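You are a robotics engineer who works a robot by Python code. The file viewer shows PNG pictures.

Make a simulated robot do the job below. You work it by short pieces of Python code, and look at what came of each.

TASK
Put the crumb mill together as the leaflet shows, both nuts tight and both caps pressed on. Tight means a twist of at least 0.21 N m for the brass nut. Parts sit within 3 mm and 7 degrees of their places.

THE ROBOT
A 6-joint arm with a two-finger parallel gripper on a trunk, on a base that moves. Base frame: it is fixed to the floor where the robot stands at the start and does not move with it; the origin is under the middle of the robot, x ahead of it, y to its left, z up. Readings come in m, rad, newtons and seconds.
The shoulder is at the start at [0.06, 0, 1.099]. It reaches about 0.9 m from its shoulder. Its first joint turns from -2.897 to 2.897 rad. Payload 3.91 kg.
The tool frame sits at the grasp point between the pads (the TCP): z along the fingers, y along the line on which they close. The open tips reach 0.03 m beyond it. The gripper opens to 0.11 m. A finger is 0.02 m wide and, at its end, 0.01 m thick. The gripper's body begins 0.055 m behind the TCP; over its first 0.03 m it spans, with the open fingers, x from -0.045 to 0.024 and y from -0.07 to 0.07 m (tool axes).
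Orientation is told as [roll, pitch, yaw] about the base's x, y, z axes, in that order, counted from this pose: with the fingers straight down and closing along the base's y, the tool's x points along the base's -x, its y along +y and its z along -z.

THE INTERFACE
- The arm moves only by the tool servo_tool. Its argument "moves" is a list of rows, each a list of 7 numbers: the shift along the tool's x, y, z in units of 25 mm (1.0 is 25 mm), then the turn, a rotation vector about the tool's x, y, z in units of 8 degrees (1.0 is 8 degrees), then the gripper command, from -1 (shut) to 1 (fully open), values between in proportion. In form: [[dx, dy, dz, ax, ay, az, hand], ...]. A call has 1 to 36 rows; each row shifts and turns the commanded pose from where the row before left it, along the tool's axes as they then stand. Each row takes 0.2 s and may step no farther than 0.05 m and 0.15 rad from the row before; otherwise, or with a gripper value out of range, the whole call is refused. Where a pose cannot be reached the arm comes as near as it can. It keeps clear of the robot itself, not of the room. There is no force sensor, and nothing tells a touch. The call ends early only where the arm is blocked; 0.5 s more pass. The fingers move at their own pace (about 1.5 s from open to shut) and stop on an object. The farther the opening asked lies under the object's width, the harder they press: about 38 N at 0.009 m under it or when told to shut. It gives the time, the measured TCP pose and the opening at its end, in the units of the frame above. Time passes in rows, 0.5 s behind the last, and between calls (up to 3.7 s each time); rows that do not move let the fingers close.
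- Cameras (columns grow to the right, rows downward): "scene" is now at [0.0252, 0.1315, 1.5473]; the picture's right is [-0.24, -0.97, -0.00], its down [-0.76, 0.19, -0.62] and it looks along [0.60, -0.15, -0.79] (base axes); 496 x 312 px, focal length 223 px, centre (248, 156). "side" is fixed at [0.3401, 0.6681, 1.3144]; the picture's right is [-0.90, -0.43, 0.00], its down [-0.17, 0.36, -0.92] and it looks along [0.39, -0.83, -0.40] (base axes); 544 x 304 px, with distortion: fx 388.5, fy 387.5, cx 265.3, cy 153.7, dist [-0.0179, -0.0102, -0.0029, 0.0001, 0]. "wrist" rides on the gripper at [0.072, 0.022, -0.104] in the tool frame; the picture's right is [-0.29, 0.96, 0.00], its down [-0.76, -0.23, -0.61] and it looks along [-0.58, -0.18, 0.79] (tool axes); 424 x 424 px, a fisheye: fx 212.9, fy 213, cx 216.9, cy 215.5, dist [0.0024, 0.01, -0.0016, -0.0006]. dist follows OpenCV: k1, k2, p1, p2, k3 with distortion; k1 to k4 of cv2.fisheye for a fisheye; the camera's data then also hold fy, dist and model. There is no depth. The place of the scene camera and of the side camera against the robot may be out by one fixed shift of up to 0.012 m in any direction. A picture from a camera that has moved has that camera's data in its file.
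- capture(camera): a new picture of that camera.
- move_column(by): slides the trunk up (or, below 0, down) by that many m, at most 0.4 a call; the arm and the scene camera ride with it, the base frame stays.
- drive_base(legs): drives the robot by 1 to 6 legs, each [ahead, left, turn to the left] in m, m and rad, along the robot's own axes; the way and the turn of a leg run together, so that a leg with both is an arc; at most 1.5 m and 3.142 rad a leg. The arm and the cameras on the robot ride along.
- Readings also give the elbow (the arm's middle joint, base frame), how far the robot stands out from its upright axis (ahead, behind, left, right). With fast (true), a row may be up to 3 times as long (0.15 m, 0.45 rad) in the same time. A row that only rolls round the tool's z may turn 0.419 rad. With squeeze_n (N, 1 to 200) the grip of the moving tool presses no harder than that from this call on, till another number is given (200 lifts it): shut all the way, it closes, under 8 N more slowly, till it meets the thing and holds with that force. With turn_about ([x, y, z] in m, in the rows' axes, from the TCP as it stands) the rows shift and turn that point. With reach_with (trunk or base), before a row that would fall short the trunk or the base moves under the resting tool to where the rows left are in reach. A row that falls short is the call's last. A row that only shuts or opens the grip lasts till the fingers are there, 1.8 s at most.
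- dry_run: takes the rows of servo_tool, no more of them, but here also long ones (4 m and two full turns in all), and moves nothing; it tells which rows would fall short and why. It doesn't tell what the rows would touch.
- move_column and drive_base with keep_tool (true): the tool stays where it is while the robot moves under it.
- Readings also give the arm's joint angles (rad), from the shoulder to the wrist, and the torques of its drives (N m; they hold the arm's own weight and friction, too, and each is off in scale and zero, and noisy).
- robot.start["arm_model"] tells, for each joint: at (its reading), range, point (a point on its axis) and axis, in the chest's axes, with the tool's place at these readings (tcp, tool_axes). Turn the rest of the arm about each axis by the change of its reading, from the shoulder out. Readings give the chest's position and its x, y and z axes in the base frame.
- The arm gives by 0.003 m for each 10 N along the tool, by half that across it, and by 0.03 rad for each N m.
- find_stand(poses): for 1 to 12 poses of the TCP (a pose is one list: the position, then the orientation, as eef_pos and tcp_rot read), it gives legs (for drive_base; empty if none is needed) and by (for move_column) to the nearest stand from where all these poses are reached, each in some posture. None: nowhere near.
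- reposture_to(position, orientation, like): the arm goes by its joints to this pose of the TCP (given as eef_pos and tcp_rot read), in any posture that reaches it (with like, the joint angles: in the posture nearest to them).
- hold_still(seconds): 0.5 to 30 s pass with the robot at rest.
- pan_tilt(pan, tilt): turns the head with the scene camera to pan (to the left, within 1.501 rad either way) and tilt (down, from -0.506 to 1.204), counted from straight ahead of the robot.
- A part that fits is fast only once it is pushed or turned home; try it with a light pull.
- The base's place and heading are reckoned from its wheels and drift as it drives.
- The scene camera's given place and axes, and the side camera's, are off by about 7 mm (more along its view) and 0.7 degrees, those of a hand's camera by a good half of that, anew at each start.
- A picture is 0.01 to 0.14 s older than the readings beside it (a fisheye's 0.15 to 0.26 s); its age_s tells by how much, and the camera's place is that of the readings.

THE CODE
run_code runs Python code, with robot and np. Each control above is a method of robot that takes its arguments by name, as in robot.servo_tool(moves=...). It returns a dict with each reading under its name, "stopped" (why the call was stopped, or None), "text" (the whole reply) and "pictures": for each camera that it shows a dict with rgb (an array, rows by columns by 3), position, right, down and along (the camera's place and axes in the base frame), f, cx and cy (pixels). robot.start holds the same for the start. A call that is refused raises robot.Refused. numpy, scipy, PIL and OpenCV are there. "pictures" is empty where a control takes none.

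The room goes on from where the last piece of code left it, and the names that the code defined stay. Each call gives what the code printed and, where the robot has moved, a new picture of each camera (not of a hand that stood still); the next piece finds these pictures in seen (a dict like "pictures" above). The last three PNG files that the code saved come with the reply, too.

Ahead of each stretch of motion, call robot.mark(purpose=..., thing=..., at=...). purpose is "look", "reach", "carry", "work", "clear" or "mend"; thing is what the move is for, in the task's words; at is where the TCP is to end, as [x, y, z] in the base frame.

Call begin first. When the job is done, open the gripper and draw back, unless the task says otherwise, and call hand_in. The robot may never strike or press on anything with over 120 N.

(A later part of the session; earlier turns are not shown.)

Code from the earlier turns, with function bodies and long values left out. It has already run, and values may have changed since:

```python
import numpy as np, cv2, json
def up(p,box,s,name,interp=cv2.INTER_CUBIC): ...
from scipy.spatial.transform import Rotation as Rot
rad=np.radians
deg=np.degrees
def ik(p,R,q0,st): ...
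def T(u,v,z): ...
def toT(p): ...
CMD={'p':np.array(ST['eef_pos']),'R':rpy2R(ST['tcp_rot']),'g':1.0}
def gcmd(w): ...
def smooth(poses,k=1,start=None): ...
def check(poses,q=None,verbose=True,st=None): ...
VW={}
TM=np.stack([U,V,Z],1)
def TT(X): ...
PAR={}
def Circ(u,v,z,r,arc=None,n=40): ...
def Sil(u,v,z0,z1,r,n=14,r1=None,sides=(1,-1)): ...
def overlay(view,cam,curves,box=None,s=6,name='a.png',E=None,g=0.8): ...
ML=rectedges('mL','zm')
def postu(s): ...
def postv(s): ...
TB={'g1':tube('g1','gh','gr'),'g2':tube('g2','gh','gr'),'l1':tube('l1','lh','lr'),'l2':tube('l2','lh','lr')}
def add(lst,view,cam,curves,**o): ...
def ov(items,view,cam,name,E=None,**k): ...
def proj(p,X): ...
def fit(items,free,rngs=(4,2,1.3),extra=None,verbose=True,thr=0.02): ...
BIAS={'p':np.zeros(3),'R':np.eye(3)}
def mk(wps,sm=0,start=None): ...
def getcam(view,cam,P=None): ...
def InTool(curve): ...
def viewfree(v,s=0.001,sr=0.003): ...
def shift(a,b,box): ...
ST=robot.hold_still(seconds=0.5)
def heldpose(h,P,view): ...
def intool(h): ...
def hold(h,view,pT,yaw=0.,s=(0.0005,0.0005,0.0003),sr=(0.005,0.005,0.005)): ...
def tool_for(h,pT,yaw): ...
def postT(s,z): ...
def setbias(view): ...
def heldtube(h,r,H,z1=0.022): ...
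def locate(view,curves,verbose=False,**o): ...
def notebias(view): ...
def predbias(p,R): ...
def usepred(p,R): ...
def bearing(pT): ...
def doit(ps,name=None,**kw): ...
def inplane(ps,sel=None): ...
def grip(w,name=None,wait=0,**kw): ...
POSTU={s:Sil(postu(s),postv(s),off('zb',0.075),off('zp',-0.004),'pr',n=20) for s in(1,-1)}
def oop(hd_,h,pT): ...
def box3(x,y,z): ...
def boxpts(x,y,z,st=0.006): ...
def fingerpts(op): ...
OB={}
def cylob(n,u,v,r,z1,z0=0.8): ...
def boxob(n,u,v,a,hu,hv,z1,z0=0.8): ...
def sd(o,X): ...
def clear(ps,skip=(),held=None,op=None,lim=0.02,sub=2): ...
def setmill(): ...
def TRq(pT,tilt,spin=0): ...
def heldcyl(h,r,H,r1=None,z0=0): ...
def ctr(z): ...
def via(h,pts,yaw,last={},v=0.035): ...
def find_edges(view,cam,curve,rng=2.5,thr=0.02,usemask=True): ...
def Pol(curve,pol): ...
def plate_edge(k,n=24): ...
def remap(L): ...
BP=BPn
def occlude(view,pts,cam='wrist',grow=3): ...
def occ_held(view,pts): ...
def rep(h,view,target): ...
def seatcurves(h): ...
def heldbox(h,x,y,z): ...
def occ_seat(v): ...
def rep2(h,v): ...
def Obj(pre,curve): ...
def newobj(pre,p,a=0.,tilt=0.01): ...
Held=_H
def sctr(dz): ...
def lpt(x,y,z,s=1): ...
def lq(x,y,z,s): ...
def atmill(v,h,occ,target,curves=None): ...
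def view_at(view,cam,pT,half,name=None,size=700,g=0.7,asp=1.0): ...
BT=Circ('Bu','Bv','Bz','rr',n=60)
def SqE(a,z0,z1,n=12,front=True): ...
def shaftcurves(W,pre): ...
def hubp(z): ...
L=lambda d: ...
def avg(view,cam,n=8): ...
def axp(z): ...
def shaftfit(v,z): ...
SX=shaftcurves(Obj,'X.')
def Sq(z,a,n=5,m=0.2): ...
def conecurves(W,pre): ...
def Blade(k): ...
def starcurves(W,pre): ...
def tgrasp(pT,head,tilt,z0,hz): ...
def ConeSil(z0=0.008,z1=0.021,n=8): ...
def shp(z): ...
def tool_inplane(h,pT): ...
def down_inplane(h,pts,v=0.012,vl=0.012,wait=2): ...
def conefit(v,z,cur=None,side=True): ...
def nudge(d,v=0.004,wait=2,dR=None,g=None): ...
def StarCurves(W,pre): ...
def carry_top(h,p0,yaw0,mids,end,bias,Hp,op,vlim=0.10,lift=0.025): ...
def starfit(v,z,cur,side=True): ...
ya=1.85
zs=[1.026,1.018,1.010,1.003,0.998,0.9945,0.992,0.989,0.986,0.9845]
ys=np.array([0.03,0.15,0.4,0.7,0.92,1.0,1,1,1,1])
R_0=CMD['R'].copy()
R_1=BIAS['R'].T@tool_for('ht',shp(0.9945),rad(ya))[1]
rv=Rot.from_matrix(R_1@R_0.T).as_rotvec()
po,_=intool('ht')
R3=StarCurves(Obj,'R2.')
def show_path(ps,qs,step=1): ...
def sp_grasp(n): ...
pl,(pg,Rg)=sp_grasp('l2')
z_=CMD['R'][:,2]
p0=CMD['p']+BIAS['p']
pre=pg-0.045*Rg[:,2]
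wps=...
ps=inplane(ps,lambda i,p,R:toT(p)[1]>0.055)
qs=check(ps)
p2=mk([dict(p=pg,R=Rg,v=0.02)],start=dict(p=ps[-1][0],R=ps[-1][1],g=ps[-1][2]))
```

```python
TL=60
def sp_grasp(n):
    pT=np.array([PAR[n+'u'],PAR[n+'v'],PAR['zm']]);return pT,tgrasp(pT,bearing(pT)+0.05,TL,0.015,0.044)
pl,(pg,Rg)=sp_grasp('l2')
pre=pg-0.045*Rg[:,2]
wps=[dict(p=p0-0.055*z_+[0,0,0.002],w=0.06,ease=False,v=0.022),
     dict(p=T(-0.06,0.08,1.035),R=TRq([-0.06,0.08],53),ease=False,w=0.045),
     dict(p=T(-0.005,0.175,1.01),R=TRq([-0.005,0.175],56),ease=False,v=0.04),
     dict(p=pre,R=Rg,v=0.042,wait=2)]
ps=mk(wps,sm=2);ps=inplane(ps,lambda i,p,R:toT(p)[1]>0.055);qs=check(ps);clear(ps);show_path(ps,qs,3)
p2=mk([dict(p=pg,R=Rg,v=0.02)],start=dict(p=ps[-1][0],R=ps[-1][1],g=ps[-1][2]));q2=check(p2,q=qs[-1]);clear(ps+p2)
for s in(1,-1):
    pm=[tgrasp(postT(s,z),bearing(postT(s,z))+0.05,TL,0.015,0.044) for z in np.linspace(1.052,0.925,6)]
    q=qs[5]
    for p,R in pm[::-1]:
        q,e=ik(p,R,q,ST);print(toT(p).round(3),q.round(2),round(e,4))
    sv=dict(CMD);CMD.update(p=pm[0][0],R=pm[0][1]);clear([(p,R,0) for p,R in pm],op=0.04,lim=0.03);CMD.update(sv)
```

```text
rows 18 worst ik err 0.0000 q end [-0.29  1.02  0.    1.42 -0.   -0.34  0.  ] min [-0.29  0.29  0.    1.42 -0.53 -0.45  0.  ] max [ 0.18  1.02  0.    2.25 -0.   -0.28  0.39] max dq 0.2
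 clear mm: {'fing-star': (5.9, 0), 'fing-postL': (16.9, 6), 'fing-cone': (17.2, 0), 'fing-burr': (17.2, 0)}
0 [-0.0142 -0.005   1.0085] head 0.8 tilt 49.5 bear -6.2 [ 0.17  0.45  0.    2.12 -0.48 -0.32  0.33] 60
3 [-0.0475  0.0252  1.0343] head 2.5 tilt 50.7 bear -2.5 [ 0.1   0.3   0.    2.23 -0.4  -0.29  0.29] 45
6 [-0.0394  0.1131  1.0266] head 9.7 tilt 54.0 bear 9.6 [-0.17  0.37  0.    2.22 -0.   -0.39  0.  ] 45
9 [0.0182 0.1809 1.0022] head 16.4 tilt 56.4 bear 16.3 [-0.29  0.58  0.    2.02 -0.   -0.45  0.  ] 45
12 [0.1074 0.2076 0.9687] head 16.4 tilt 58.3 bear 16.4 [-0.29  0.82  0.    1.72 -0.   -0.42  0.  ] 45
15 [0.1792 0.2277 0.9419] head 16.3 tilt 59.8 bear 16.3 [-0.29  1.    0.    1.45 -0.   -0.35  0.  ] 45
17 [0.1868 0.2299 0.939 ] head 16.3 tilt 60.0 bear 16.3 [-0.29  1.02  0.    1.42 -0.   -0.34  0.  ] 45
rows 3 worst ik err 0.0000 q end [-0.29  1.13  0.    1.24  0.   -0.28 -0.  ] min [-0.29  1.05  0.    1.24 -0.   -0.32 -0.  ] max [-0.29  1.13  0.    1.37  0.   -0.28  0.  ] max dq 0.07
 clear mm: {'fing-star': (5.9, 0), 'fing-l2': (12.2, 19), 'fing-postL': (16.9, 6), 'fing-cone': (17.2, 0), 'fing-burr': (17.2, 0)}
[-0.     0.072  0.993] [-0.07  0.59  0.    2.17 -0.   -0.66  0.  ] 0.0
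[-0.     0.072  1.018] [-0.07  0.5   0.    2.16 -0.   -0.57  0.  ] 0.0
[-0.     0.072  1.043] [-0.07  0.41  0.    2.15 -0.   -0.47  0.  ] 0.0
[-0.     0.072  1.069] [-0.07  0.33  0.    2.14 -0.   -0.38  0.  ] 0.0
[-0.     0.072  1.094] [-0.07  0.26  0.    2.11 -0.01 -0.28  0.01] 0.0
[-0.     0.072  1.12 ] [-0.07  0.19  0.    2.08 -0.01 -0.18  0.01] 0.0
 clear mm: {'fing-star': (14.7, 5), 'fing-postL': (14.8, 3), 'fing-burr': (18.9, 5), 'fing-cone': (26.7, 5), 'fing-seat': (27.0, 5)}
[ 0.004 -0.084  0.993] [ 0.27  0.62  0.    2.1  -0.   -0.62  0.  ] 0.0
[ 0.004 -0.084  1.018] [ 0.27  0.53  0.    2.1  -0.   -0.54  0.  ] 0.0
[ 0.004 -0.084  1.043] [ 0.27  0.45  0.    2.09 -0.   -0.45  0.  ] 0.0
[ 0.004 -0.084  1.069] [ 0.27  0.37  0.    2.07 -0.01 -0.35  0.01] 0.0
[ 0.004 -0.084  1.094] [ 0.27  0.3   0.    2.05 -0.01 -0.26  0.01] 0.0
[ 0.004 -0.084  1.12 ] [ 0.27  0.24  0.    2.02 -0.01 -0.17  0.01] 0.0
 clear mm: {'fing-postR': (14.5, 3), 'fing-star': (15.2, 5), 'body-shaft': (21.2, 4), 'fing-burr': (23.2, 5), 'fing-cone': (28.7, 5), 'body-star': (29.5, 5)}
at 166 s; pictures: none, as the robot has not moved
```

```python
robot.mark(purpose='reach',thing='long spacer',at=[float(x) for x in pg])
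doit(ps,'bh')
it,E=locate('bh',[TB['l2']['sil'],TB['l2']['bot'],TB['l1']['sil'],TB['l1']['bot'],ML['right'],ML['far'],ML['left']])
setbias('bh');ov(it,'bh','wrist','b.png',E)
```

```text
t 170.9 open 0.0449 stopped None q [-0.284, 1.009, 0.0, 1.428, -0.002, -0.34, -0.003] tau [2.26, -20.52, 0.15, -5.2, -0.4, -1.07, 0.26]
 err(T) mm [-1.1 -1.8  0.9] rot deg [-0.4   0.11  0.07] T [0.1856 0.2281 0.9399]
bh.du=1.30(0.25)  bh.dv=0.01(0.08)  bh.dz=-0.01(0.16)  bh.ru=0.57(0.59)  bh.rv=-1.10(1.50)  bh.rz=-1.08(1.18)
 res px: {'bh:wr': (138, 0.18)}
 bias bh [-1.02 -0.84 -0.84] [-0.3   0.05  0.07]
at 171 s; pictures: scene, wrist, side, b.png
```

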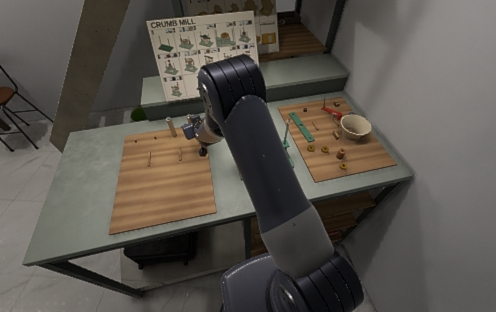

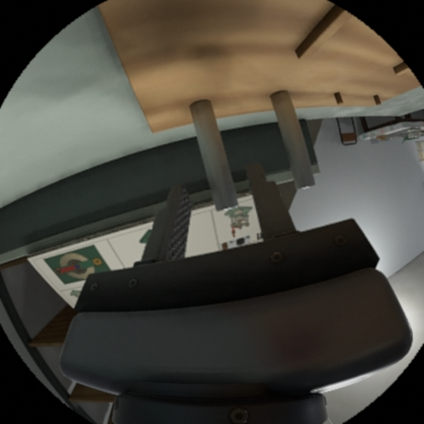

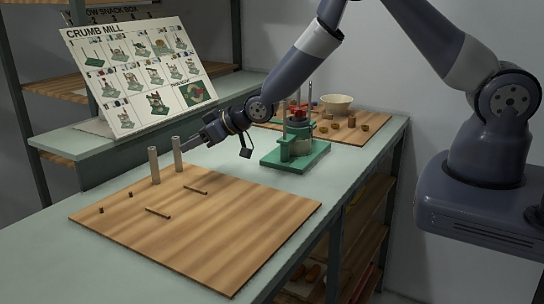

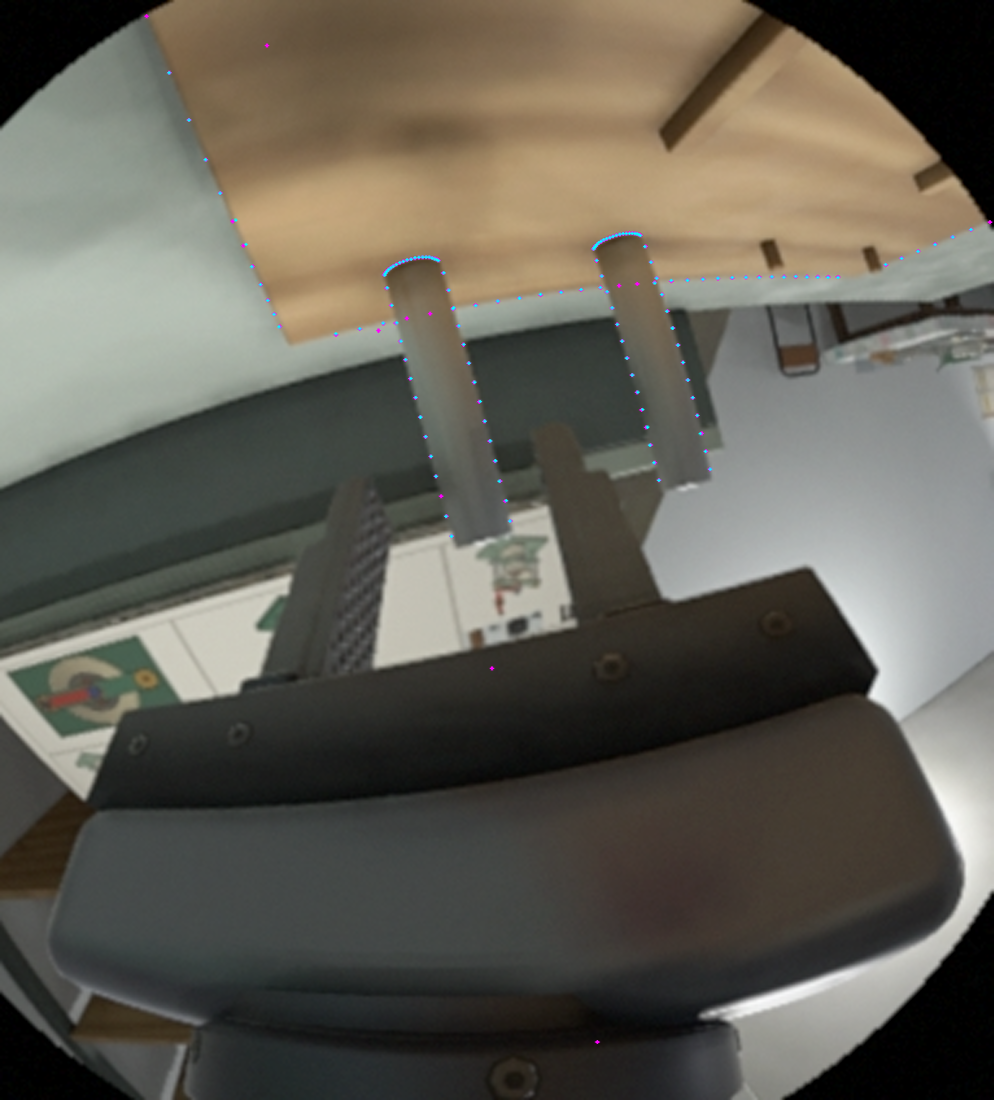

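```python
BIAS.update(p=TM@np.array([-0.0008,-0.0013,-0.0008]),R=np.eye(3))
ps=inplane(mk([dict(p=pg,R=Rg,v=0.018,w=0.034,wait=1)]))
ps+=[(ps[-1][0],ps[-1][1],-1)]*2
doit(ps,'bi')
def spcurves(h): return dict(sil=Held(h,Sil(0,0,0.004,0.04,'lr',10)),sil2=Held(h,Sil(0,0,0.078,0.092,'lr',5)),bot=Held(h,Circ(0,0,0,'lr','near')))
def sp_hold(h,v,pl,others):
    it,E=locate(v,others+[ML['right'],ML['far'],ML['left']])
    ks=hold(h,v,pl,0.,s=(0.0004,0.0004,0.0003),sr=(0.008,0.008,1e-6));H=spcurves(h)
    add(it,v,'wrist',L(H));E=fit(it,viewfree(v)+ks[:5],rngs=(2,1.3))
    setbias(v);rep(h,v,pl);print(intool(h));ov(it,v,'wrist','a.png',E);return ks[:5],H
ks,H3=sp_hold('h3','bi',pl,[TB['l1']['sil'],TB['l1']['bot'],TB['l2']['bot']])
```

```text
t 172.9 open 0.018 stopped None q [-0.284, 1.121, 0.0, 1.257, -0.016, -0.283, 0.014] tau [1.8, -22.45, 0.28, -5.39, -0.36, -1.14, 0.2]
 err(T) mm [-2.2 -1.3 -0.7] rot deg [0.04 0.08 0.13] T [0.222  0.2395 0.9161]
bi.du=-0.07(0.19)  bi.dv=-0.56(0.08)  bi.dz=-0.29(0.09)  bi.ru=-0.49(0.68)  bi.rv=-1.17(1.41)  bi.rz=-0.64(1.40)
 res px: {'bi:wr': (104, 0.16)}
held h3 origin in tool [ 0.0519 -0.      0.0467]
bi.du=-0.11(0.20)  bi.dv=-0.55(0.08)  bi.dz=-0.29(0.10)  bi.ru=-0.62(0.72)  bi.rv=-1.59(1.69)  bi.rz=-0.88(1.70)  h3.x=0.03(0.33)  h3.y=-0.05(0.09)  h3.z=0.02(0.16)  h3.rx=1.56(1.98)  h3.ry=-0.87(7.56)
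 res px: {'bi:wr': (146, 0.15)}
 bias bi [-2.19 -1.85 -0.19] [0.07 0.05 0.08]
h3 - place mm [ 0.03 -0.06  0.03] axis [-0.0013 -0.0014  1.    ] yaw -0.01
(array([ 0.0518, -0.0001,  0.0467]), array([[-0.4815, -0.1416, -0.8649],
       [-0.2829,  0.9592,  0.0005],
       [ 0.8295,  0.2449, -0.5019]]))
at 173 s; pictures: scene, wrist, side, a.png
```

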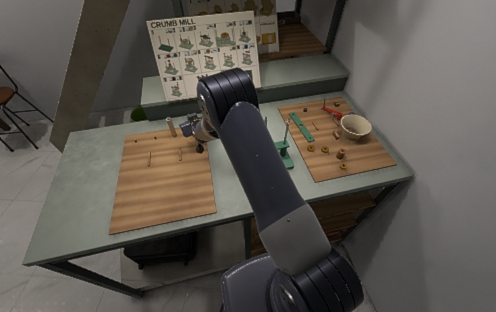

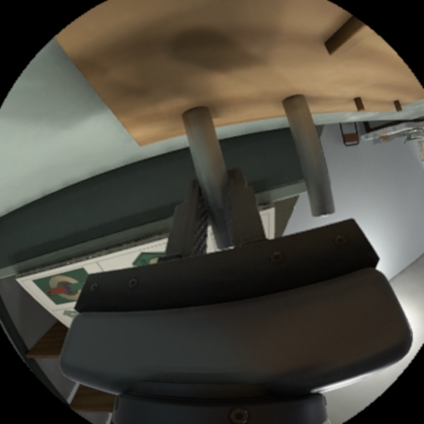

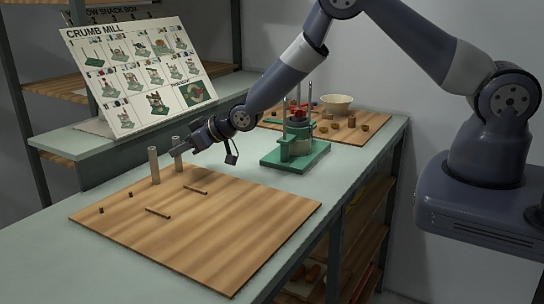

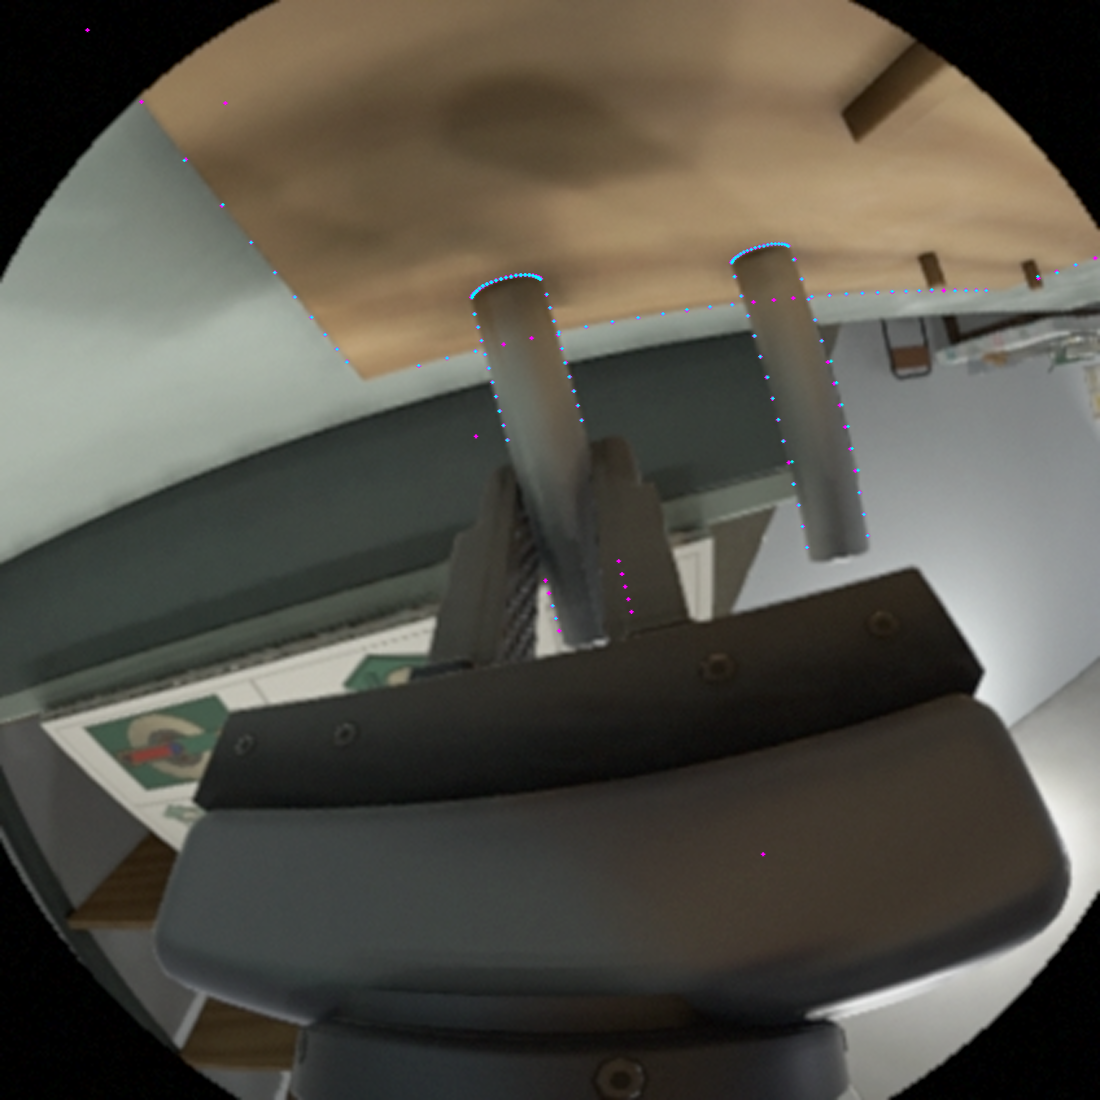

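```python
def carry_sp(h,p0,mids,end,bias,skip=()):
    Hp=heldcyl(h,0.010,0.096);wps=[]
    for k,pt in enumerate([np.array(p0)+[0,0,0.035]]+mids):
        p,R,y=tool_inplane(h,pt);wps.append(dict(p=p,R=R,ease=False,v=0.04 if k else 0.012))
    ps=mk(wps)
    BIAS.update(p=TM@np.array(bias),R=np.eye(3))
    p,R,y=tool_inplane(h,end)
    ps=ps+mk([dict(p=p,R=R,v=0.02,wait=2)],start=dict(p=ps[-1][0],R=ps[-1][1],g=-1))
    ps=ps[:2]+smooth(ps[2:],2,start=dict(p=ps[1][0],R=ps[1][1],g=-1))
    ps=inplane(ps)
    qs=check(ps);clear(ps,held=Hp,op=0.018,skip=skip);show_path(ps,qs,3);return ps,Hp
OB.pop('l2',None)
ps,H3p=carry_sp('h3',pl,[[0.17,0.205,0.965],[0.09,0.15,1.035],[0.04,0.10,1.058]],postT(1,1.050),[-0.0002,-0.0016,0.0010])
```

```text
rows 16 worst ik err 0.0000 q end [-0.07  0.19  0.    2.09 -0.02 -0.18  0.02] min [-0.29  0.19  0.    1.25 -0.03 -0.26  0.01] max [-0.07  1.1   0.    2.09 -0.01 -0.15  0.03] max dq 0.11
 clear mm: {'held-postL': (5.0, 13), 'held-table': (8.4, 0)}
0 [0.2242 0.2409 0.9285] head 16.3 tilt 60.0 bear 16.3 [-0.29  1.1   0.    1.25 -0.01 -0.26  0.01] 0
3 [0.2009 0.2276 0.98  ] head 15.8 tilt 59.9 bear 15.8 [-0.28  0.95  0.    1.38 -0.01 -0.23  0.01] 0
6 [0.1312 0.1849 1.0565] head 13.7 tilt 59.9 bear 13.7 [-0.24  0.64  0.    1.66 -0.01 -0.21  0.01] 0
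9 [0.0541 0.1253 1.1133] head 9.3 tilt 59.9 bear 9.2 [-0.16  0.34  0.    1.91 -0.02 -0.15  0.02] 0
12 [0.0087 0.0829 1.1205] head 5.0 tilt 59.9 bear 5.0 [-0.09  0.21  0.    2.05 -0.03 -0.16  0.02] 0
15 [-0.0016  0.0736  1.1173] head 4.0 tilt 59.9 bear 3.9 [-0.07  0.19  0.    2.09 -0.02 -0.18  0.02] 0
at 173 s; pictures: none, as the robot has not moved
```

```python
robot.mark(purpose='carry',thing='long spacer',at=[float(x) for x in tool_inplane('h3',postT(1,0.925))[0]])
doit(ps,'bj')
def PT(s,z0,z1,n=12,r='pr'): return Sil(postu(s),postv(s),z0,z1,r,n)
def spfit(v,h,H,Hp,s,z,ks=(),side=True,extra=[]):
    occ_held(v,Hp)
    it=[];add(it,v,'wrist',[PT(s,0.935,min(z-0.006,1.022),20),BT,BP['far'],SX['rnd'],SX['sq2']]+extra)
    fit(it,viewfree(v,0.002,0.003),rngs=(4,2),verbose=False)
    add(it,v,'wrist',[H['sil'],H['bot']])
    if side: add(it,v,'side',[H['sil']],w=1)
    E=fit(it,viewfree(v,0.001,0.003)+list(ks),rngs=(2,1.3))
    setbias(v);rep(h,v,postT(s,z))
    ov(it,v,'wrist','a.png',E,g=0.6);overlay(v,'side',[H['sil'],PT(s,0.935,min(z-0.006,1.04),20)],name='b.png',E=E)
    return it,E
it,E=spfit('bj','h3',H3,H3p,1,1.050,side=False,extra=[POSTU[-1]])
```

```text
t 177.0 open 0.018 stopped None q [-0.065, 0.188, 0.0, 2.087, -0.047, -0.18, 0.042] tau [1.77, -7.8, 0.21, -6.73, -0.33, -1.28, 0.22]
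 err(T) mm [-0.6 -1.   0.9] rot deg [-0.08  0.06  0.17] T [-0.0022  0.0726  1.1182]
bj.du=0.61(0.32)  bj.dv=-0.48(0.20)  bj.dz=0.37(0.29)  bj.ru=-4.27(1.36)  bj.rv=-0.68(1.47)  bj.rz=-1.40(1.93)
 res px: {'bj:wr': (222, 0.21)}
 bias bj [-0.34 -1.13  2.07] [-0.24 -0.08  0.15]
h3 - place mm [-0.04  0.24  1.08] axis [-0.0015  0.0047  1.    ] yaw -12.33
at 177 s; pictures: scene, wrist, side, a.png, b.png
```

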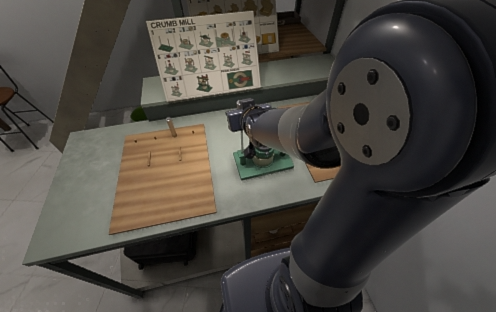

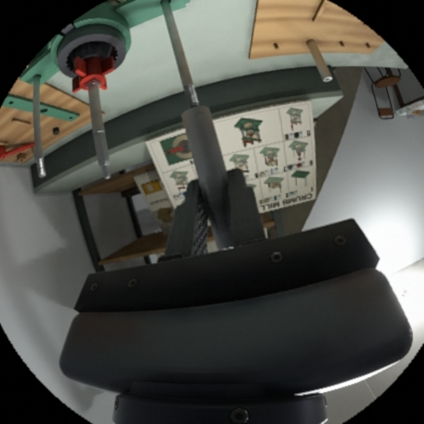

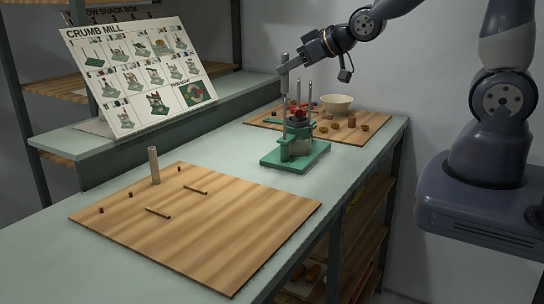

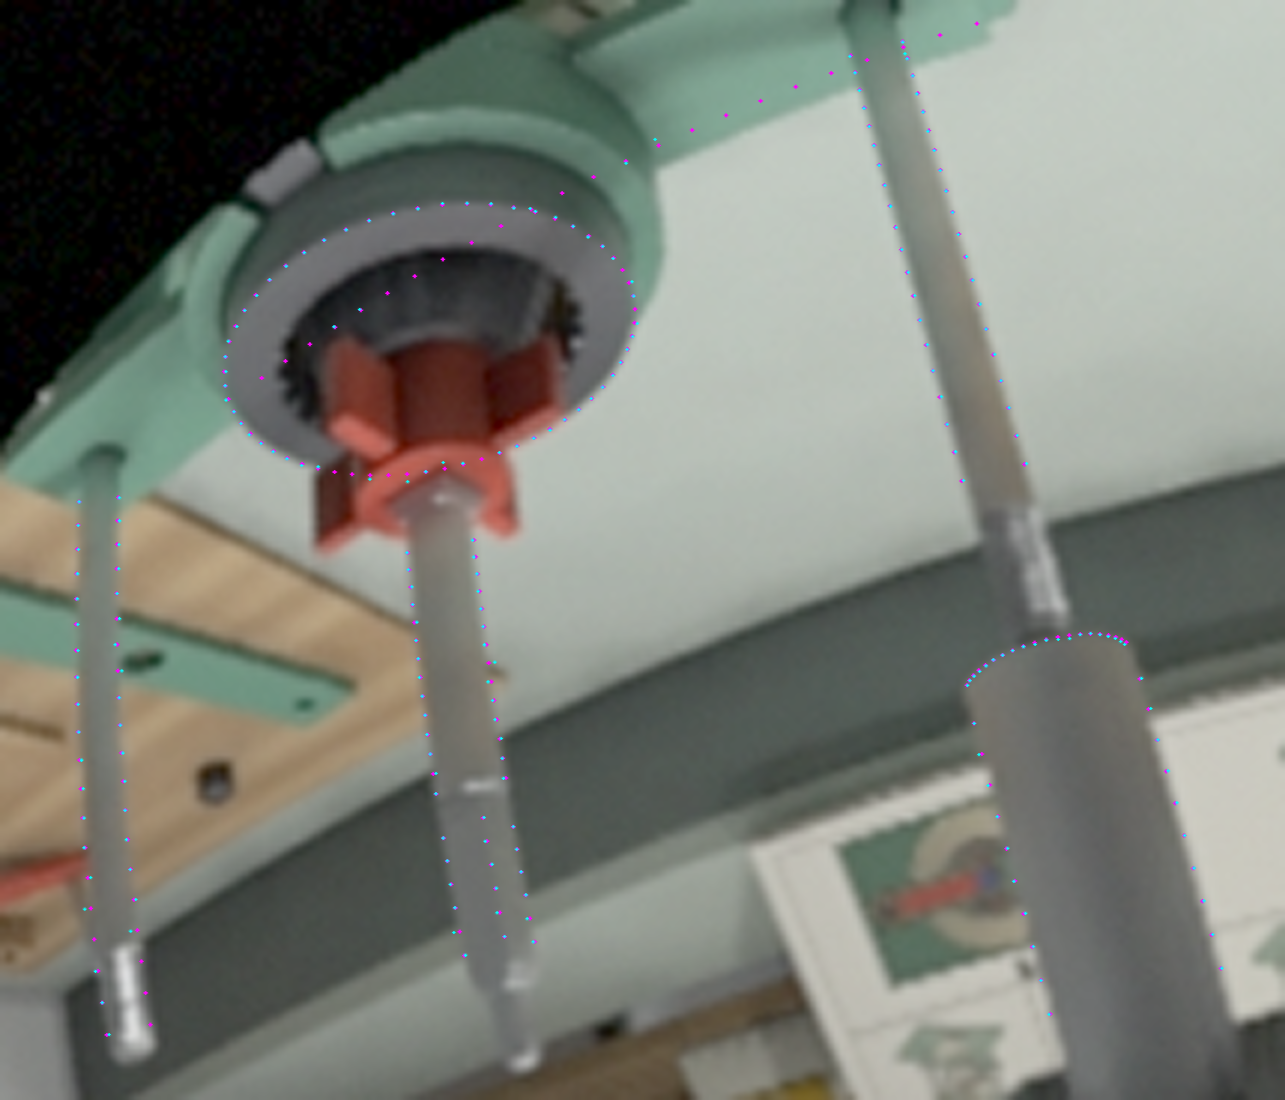

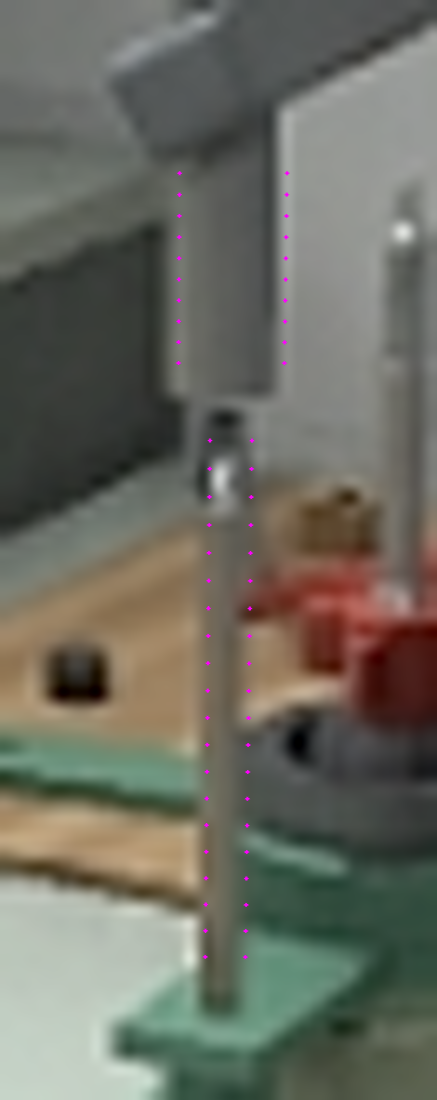

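```python
def sideoff(v,curves,rng=1.5):
    for nme,c in curves.items():
        e=find_edges(v,'side',c,rng);cam=getcam(v,'side');p=proj(cam,TT(c(PAR,cam)[0]));d=(e['pt']-p)[:,0];n=len(d)//2
        print(nme,[np.round(np.where(e['ok'],d,np.nan)[k*n:(k+1)*n],2) for k in(0,1)])
sideoff('bj',dict(sp=H3['sil'],post=PT(1,0.935,1.02,12),top=PT(1,1.028,1.042,4)))
sideoff('at',dict(top=PT(1,1.028,1.042,4)))
up(VW['bj']['side'],(274,66,298,104),28,'a.png',0)
```

```text
sp [array([-0.52, -0.54, -0.54, -0.55, -0.57, -0.59, -0.61, -0.64, -0.66, -0.68]), array([-0.63, -0.63, -0.63, -0.63, -0.64, -0.65, -0.64, -0.64, -0.71,  0.61])]
post [array([-0.18, -1.29, -1.28,  0.07, -0.99, -1.25,  0.63, -0.12, -0.43,  0.38,  0.35,  1.03]), array([-0.44, -0.49, -0.47, -0.56, -0.68, -0.58, -0.58, -0.62, -0.64, -0.64, -0.68, -0.71])]
top [array([-1.61, -0.41, -0.02, -0.26]), array([ 0.17,  0.1 ,  0.24, -0.58])]
top [array([-1.63,  0.09,  0.16,  0.06]), array([0.14, 0.1 , 0.11, 0.07])]
at 177 s; pictures: a.png
```

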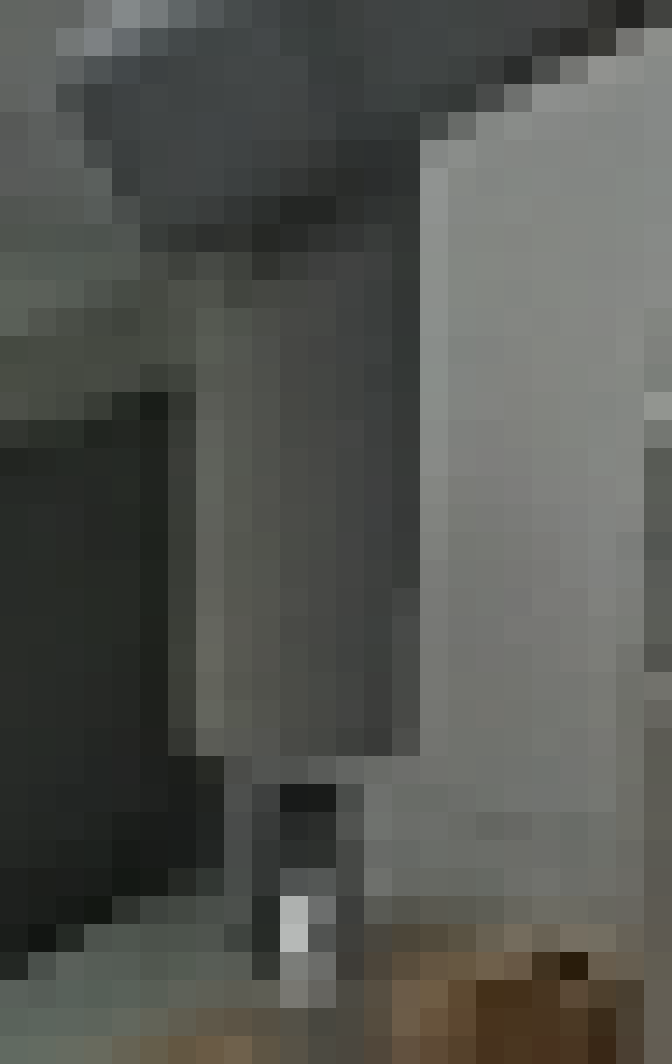

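```python
doit(nudge([-0.0001,0.0,-0.012],v=0.004),'bk')
it,E=spfit('bk','h3',H3,H3p,1,1.039,side=False,extra=[POSTU[-1]])
```

```text
t 178.3 open 0.018 stopped None q [-0.065, 0.222, 0.0, 2.103, -0.04, -0.23, 0.033] tau [1.97, -9.06, 0.36, -5.99, -0.32, -1.12, 0.2]
 err(T) mm [-0.7 -1.  -0.7] rot deg [-0.14  0.06  0.19] T [-0.0024  0.0726  1.1046]
bk.du=1.62(0.33)  bk.dv=0.28(0.19)  bk.dz=1.00(0.28)  bk.ru=-1.60(1.43)  bk.rv=3.43(1.67)  bk.rz=-0.60(1.88)
 res px: {'bk:wr': (219, 0.22)}
 bias bk [ 0.77 -1.07  0.8 ] [-0.11  0.25  0.19]
h3 - place mm [ 0.57  0.47 -1.26] axis [0.0043 0.0023 1.    ] yaw -12.28
at 178 s; pictures: scene, wrist, side, a.png, b.png
```

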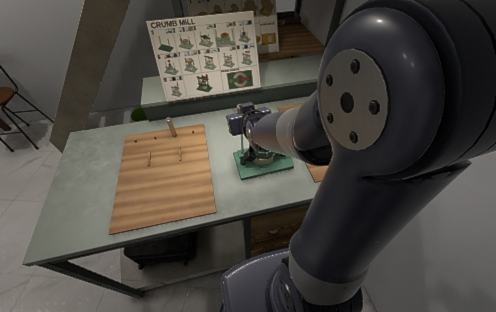

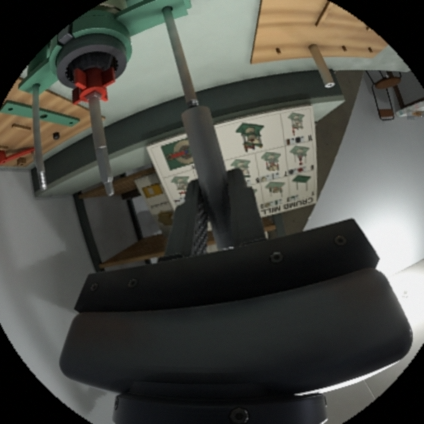

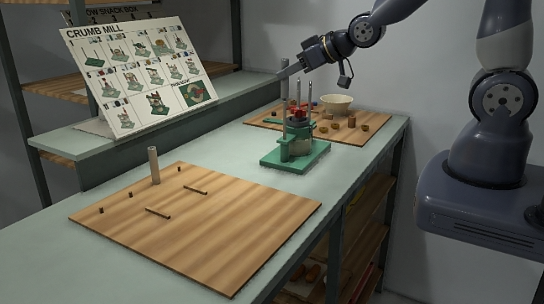

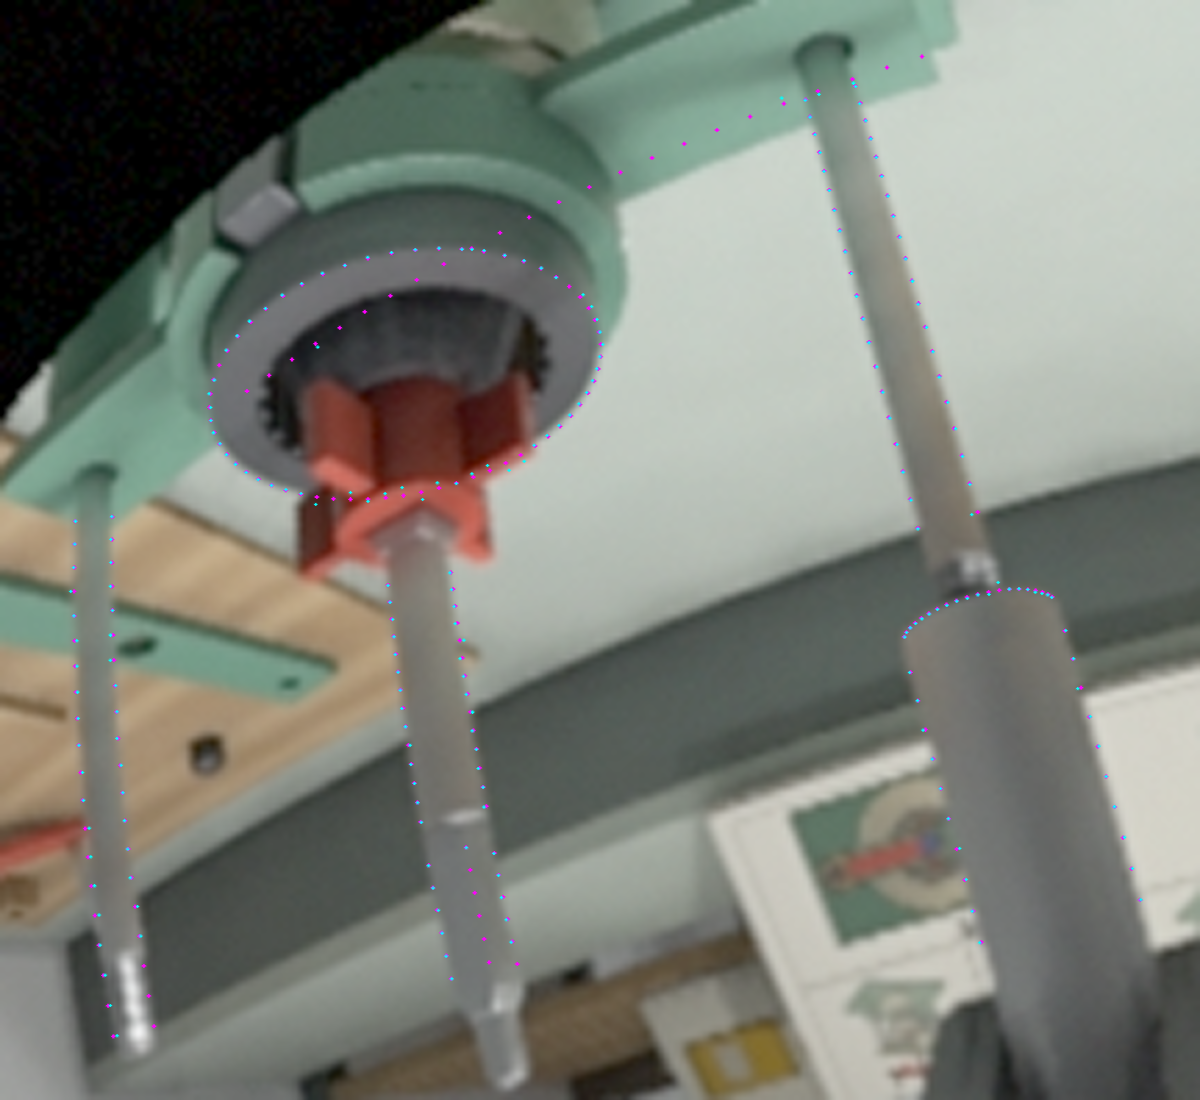

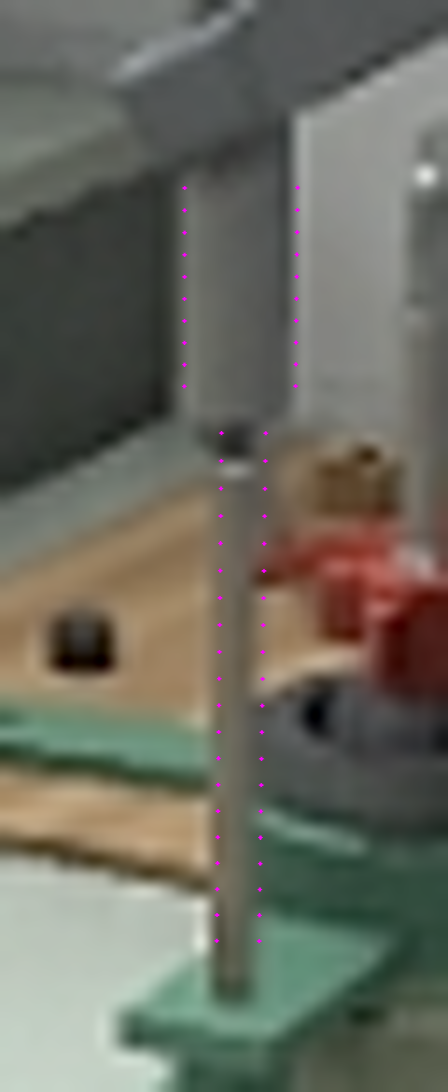

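```python
ps=nudge([-0.0004,-0.0001,-0.1112],v=0.016,wait=1);print(len(ps))
ps+=[(ps[-1][0],ps[-1][1],gcmd(0.036))]*3
doit(ps,'bl')
def LS(s,z0=0.935,z1=1.015): return Sil(postu(s),postv(s),z0,z1,'lr',14)
it,E=locate('bl',[POSTU[-1],BT,SX['rnd'],BP['left'],BP['near']]);setbias('bl');rep('h3','bl',postT(1,0.925))
overlay('bl','wrist',[LS(1),Circ(postu(1),postv(1),0.925,'lr','near'),Circ(postu(1),postv(1),0.925+PAR['lh'],'lr','near'),BT,BP['left'],BP['near'],POSTU[-1]],name='a.png',g=0.6);
```

```text
11
t 181.4 open 0.0357 stopped None q [-0.063, 0.583, 0.0, 2.175, -0.017, -0.661, 0.005] tau [1.96, -11.95, 0.11, -3.23, -0.34, -1.07, 0.25]
 err(T) mm [-1.8 -2.3 -0.6] rot deg [-0.14  0.06  0.19] T [-0.0039  0.0713  0.9935]
bl.du=1.19(0.30)  bl.dv=0.86(0.17)  bl.dz=-0.17(0.10)  bl.ru=-2.18(1.23)  bl.rv=0.82(1.68)  bl.rz=-1.02(1.43)
 res px: {'bl:wr': (117, 0.22)}
 bias bl [-1.11 -1.36 -0.11] [-0.13  0.02  0.13]
h3 - place mm [-1.44  0.04  0.69] axis [0.0004 0.0028 1.    ] yaw -12.34
at 181 s; pictures: scene, wrist, side, a.png
```

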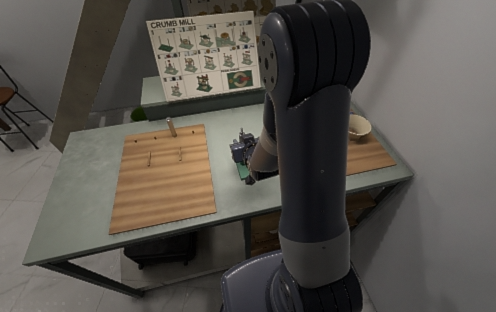

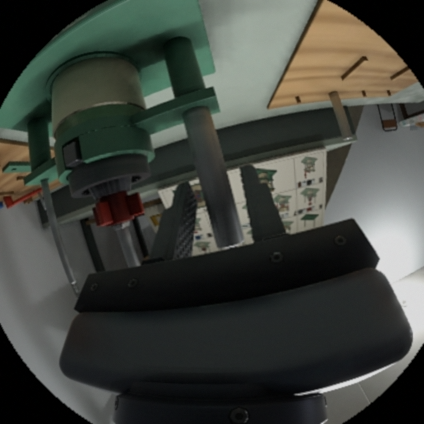

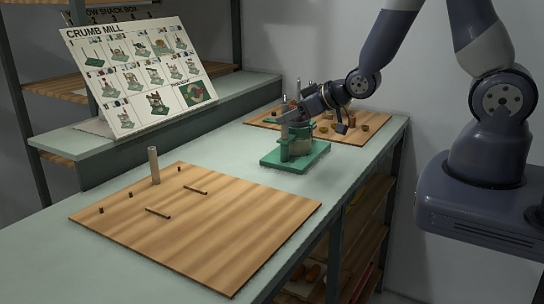

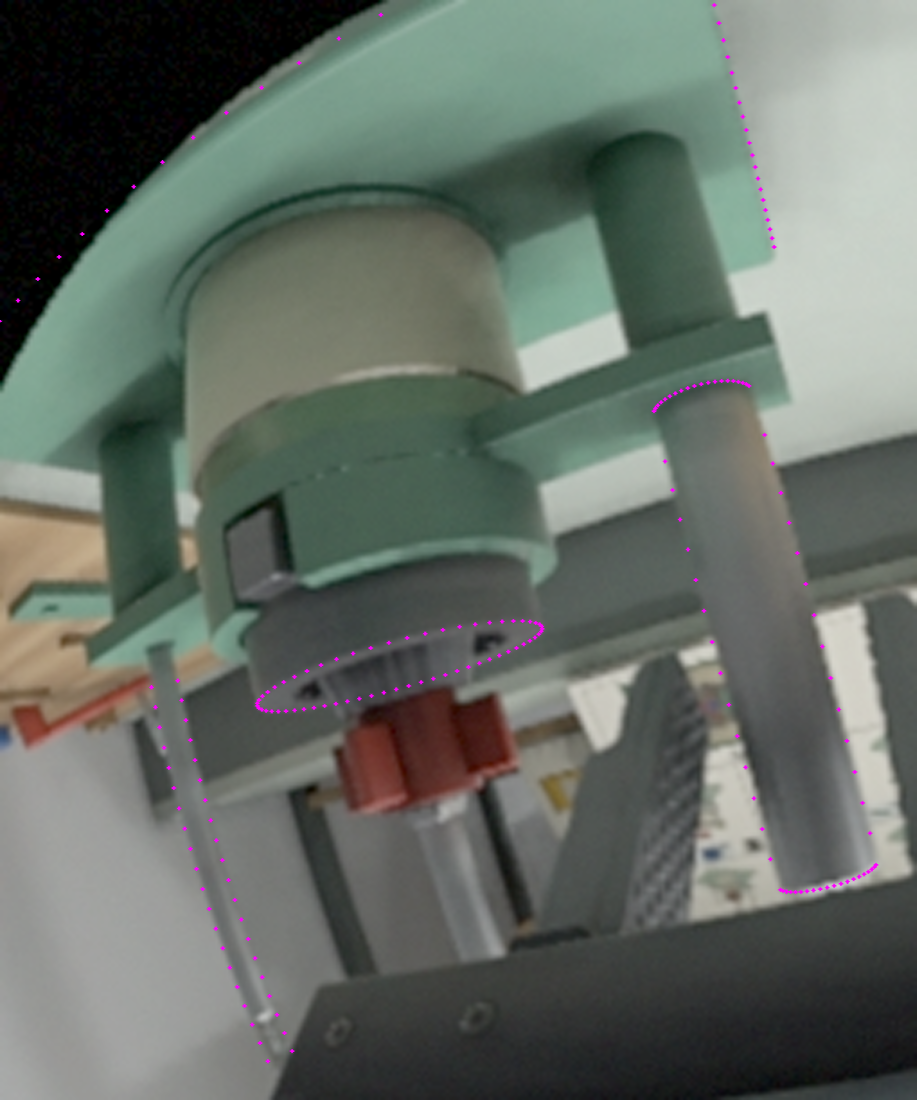

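```python
cylob('lspL',*postT(1,0)[:2],0.0105,1.021)
pl,(pg,Rg)=sp_grasp('l1');pre=pg-0.045*Rg[:,2]
z_=CMD['R'][:,2];p0=CMD['p']+BIAS['p']
BIAS.update(p=TM@np.array([-0.001,-0.001,-0.0007]),R=np.eye(3))
wps=[dict(p=p0-0.048*z_,w=0.036,ease=False,v=0.022),
     dict(p=T(-0.05,0.125,1.015),R=TRq([-0.05,0.125],60),ease=False,w=0.045,v=0.03),
     dict(p=T(0.0,0.215,0.995),R=TRq([0.0,0.215],60),ease=False,v=0.04),
     dict(p=pre,R=Rg,v=0.042,wait=2)]
ps=inplane(mk(wps,sm=2));qs=check(ps);clear(ps);show_path(ps,qs,3)
p2=mk([dict(p=pg,R=Rg,v=0.02)],start=dict(p=ps[-1][0],R=ps[-1][1],g=ps[-1][2]));q2=check(p2,q=qs[-1]);clear(ps+p2)
```

```text
rows 17 worst ik err 0.0000 q end [-0.39  1.06  0.    1.3  -0.01 -0.27  0.01] min [-0.39  0.45  0.    1.3  -0.01 -0.65  0.  ] max [-0.07  1.06  0.    2.29 -0.01 -0.27  0.01] max dq 0.13
 clear mm: {'fing-lspL': (6.8, 1), 'fing-postL': (13.3, 1)}
0 [-0.0159  0.0725  1.0023] head 3.9 tilt 59.9 bear 3.9 [-0.07  0.54  0.    2.21 -0.01 -0.65  0.  ] 36
3 [-0.0444  0.1001  1.0163] head 8.0 tilt 59.9 bear 8.0 [-0.14  0.45  0.    2.29 -0.01 -0.65  0.  ] 45
6 [-0.0155  0.1847  1.0024] head 18.0 tilt 60.0 bear 18.0 [-0.31  0.57  0.    2.14 -0.01 -0.62  0.  ] 45
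9 [0.0494 0.2386 0.9813] head 21.3 tilt 60.0 bear 21.3 [-0.37  0.73  0.    1.89 -0.01 -0.53  0.  ] 45
12 [0.1423 0.2819 0.9536] head 21.9 tilt 60.0 bear 21.9 [-0.38  0.95  0.    1.52 -0.01 -0.37  0.01] 45
15 [0.1895 0.3039 0.9396] head 22.2 tilt 60.0 bear 22.1 [-0.39  1.06  0.    1.31 -0.01 -0.27  0.01] 45
16 [0.1907 0.3045 0.9392] head 22.2 tilt 60.0 bear 22.1 [-0.39  1.06  0.    1.3  -0.01 -0.27  0.01] 45
rows 3 worst ik err 0.0000 q end [-0.39  1.18  0.    1.11 -0.01 -0.2   0.01] min [-0.39  1.1   0.    1.11 -0.01 -0.25  0.01] max [-0.39  1.18  0.    1.25 -0.01 -0.2   0.01] max dq 0.08
 clear mm: {'fing-lspL': (6.8, 1), 'fing-l1': (12.2, 18), 'fing-postL': (13.3, 1)}
at 181 s; pictures: none, as the robot has not moved
```

```python
robot.mark(purpose='reach',thing='long spacer',at=[float(x) for x in pg])
doit(ps,'bm')
it,E=locate('bm',[TB['l1']['sil'],TB['l1']['bot'],ML['right'],ML['far'],ML['left']])
b_old=TM.T@BIAS['p'];setbias('bm');ov(it,'bm','wrist','b.png',E)
```

```text
t 185.7 open 0.0448 stopped None q [-0.387, 1.059, 0.0, 1.306, 0.003, -0.269, -0.007] tau [2.2, -21.28, 0.35, -5.47, -0.42, -1.11, 0.26]
 err(T) mm [-0.3 -1.3 -0.5] rot deg [-0.28  0.05  0.  ] T [0.1904 0.3032 0.9387]
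bm.du=1.56(0.27)  bm.dv=-0.34(0.13)  bm.dz=-1.14(0.08)  bm.ru=-0.49(0.50)  bm.rv=-0.87(1.28)  bm.rz=0.53(1.63)
 res px: {'bm:wr': (92, 0.17)}
 bias bm [-0.69 -0.49 -1.76] [-0.27  0.05 -0.  ]
at 186 s; pictures: scene, wrist, side, b.png
```

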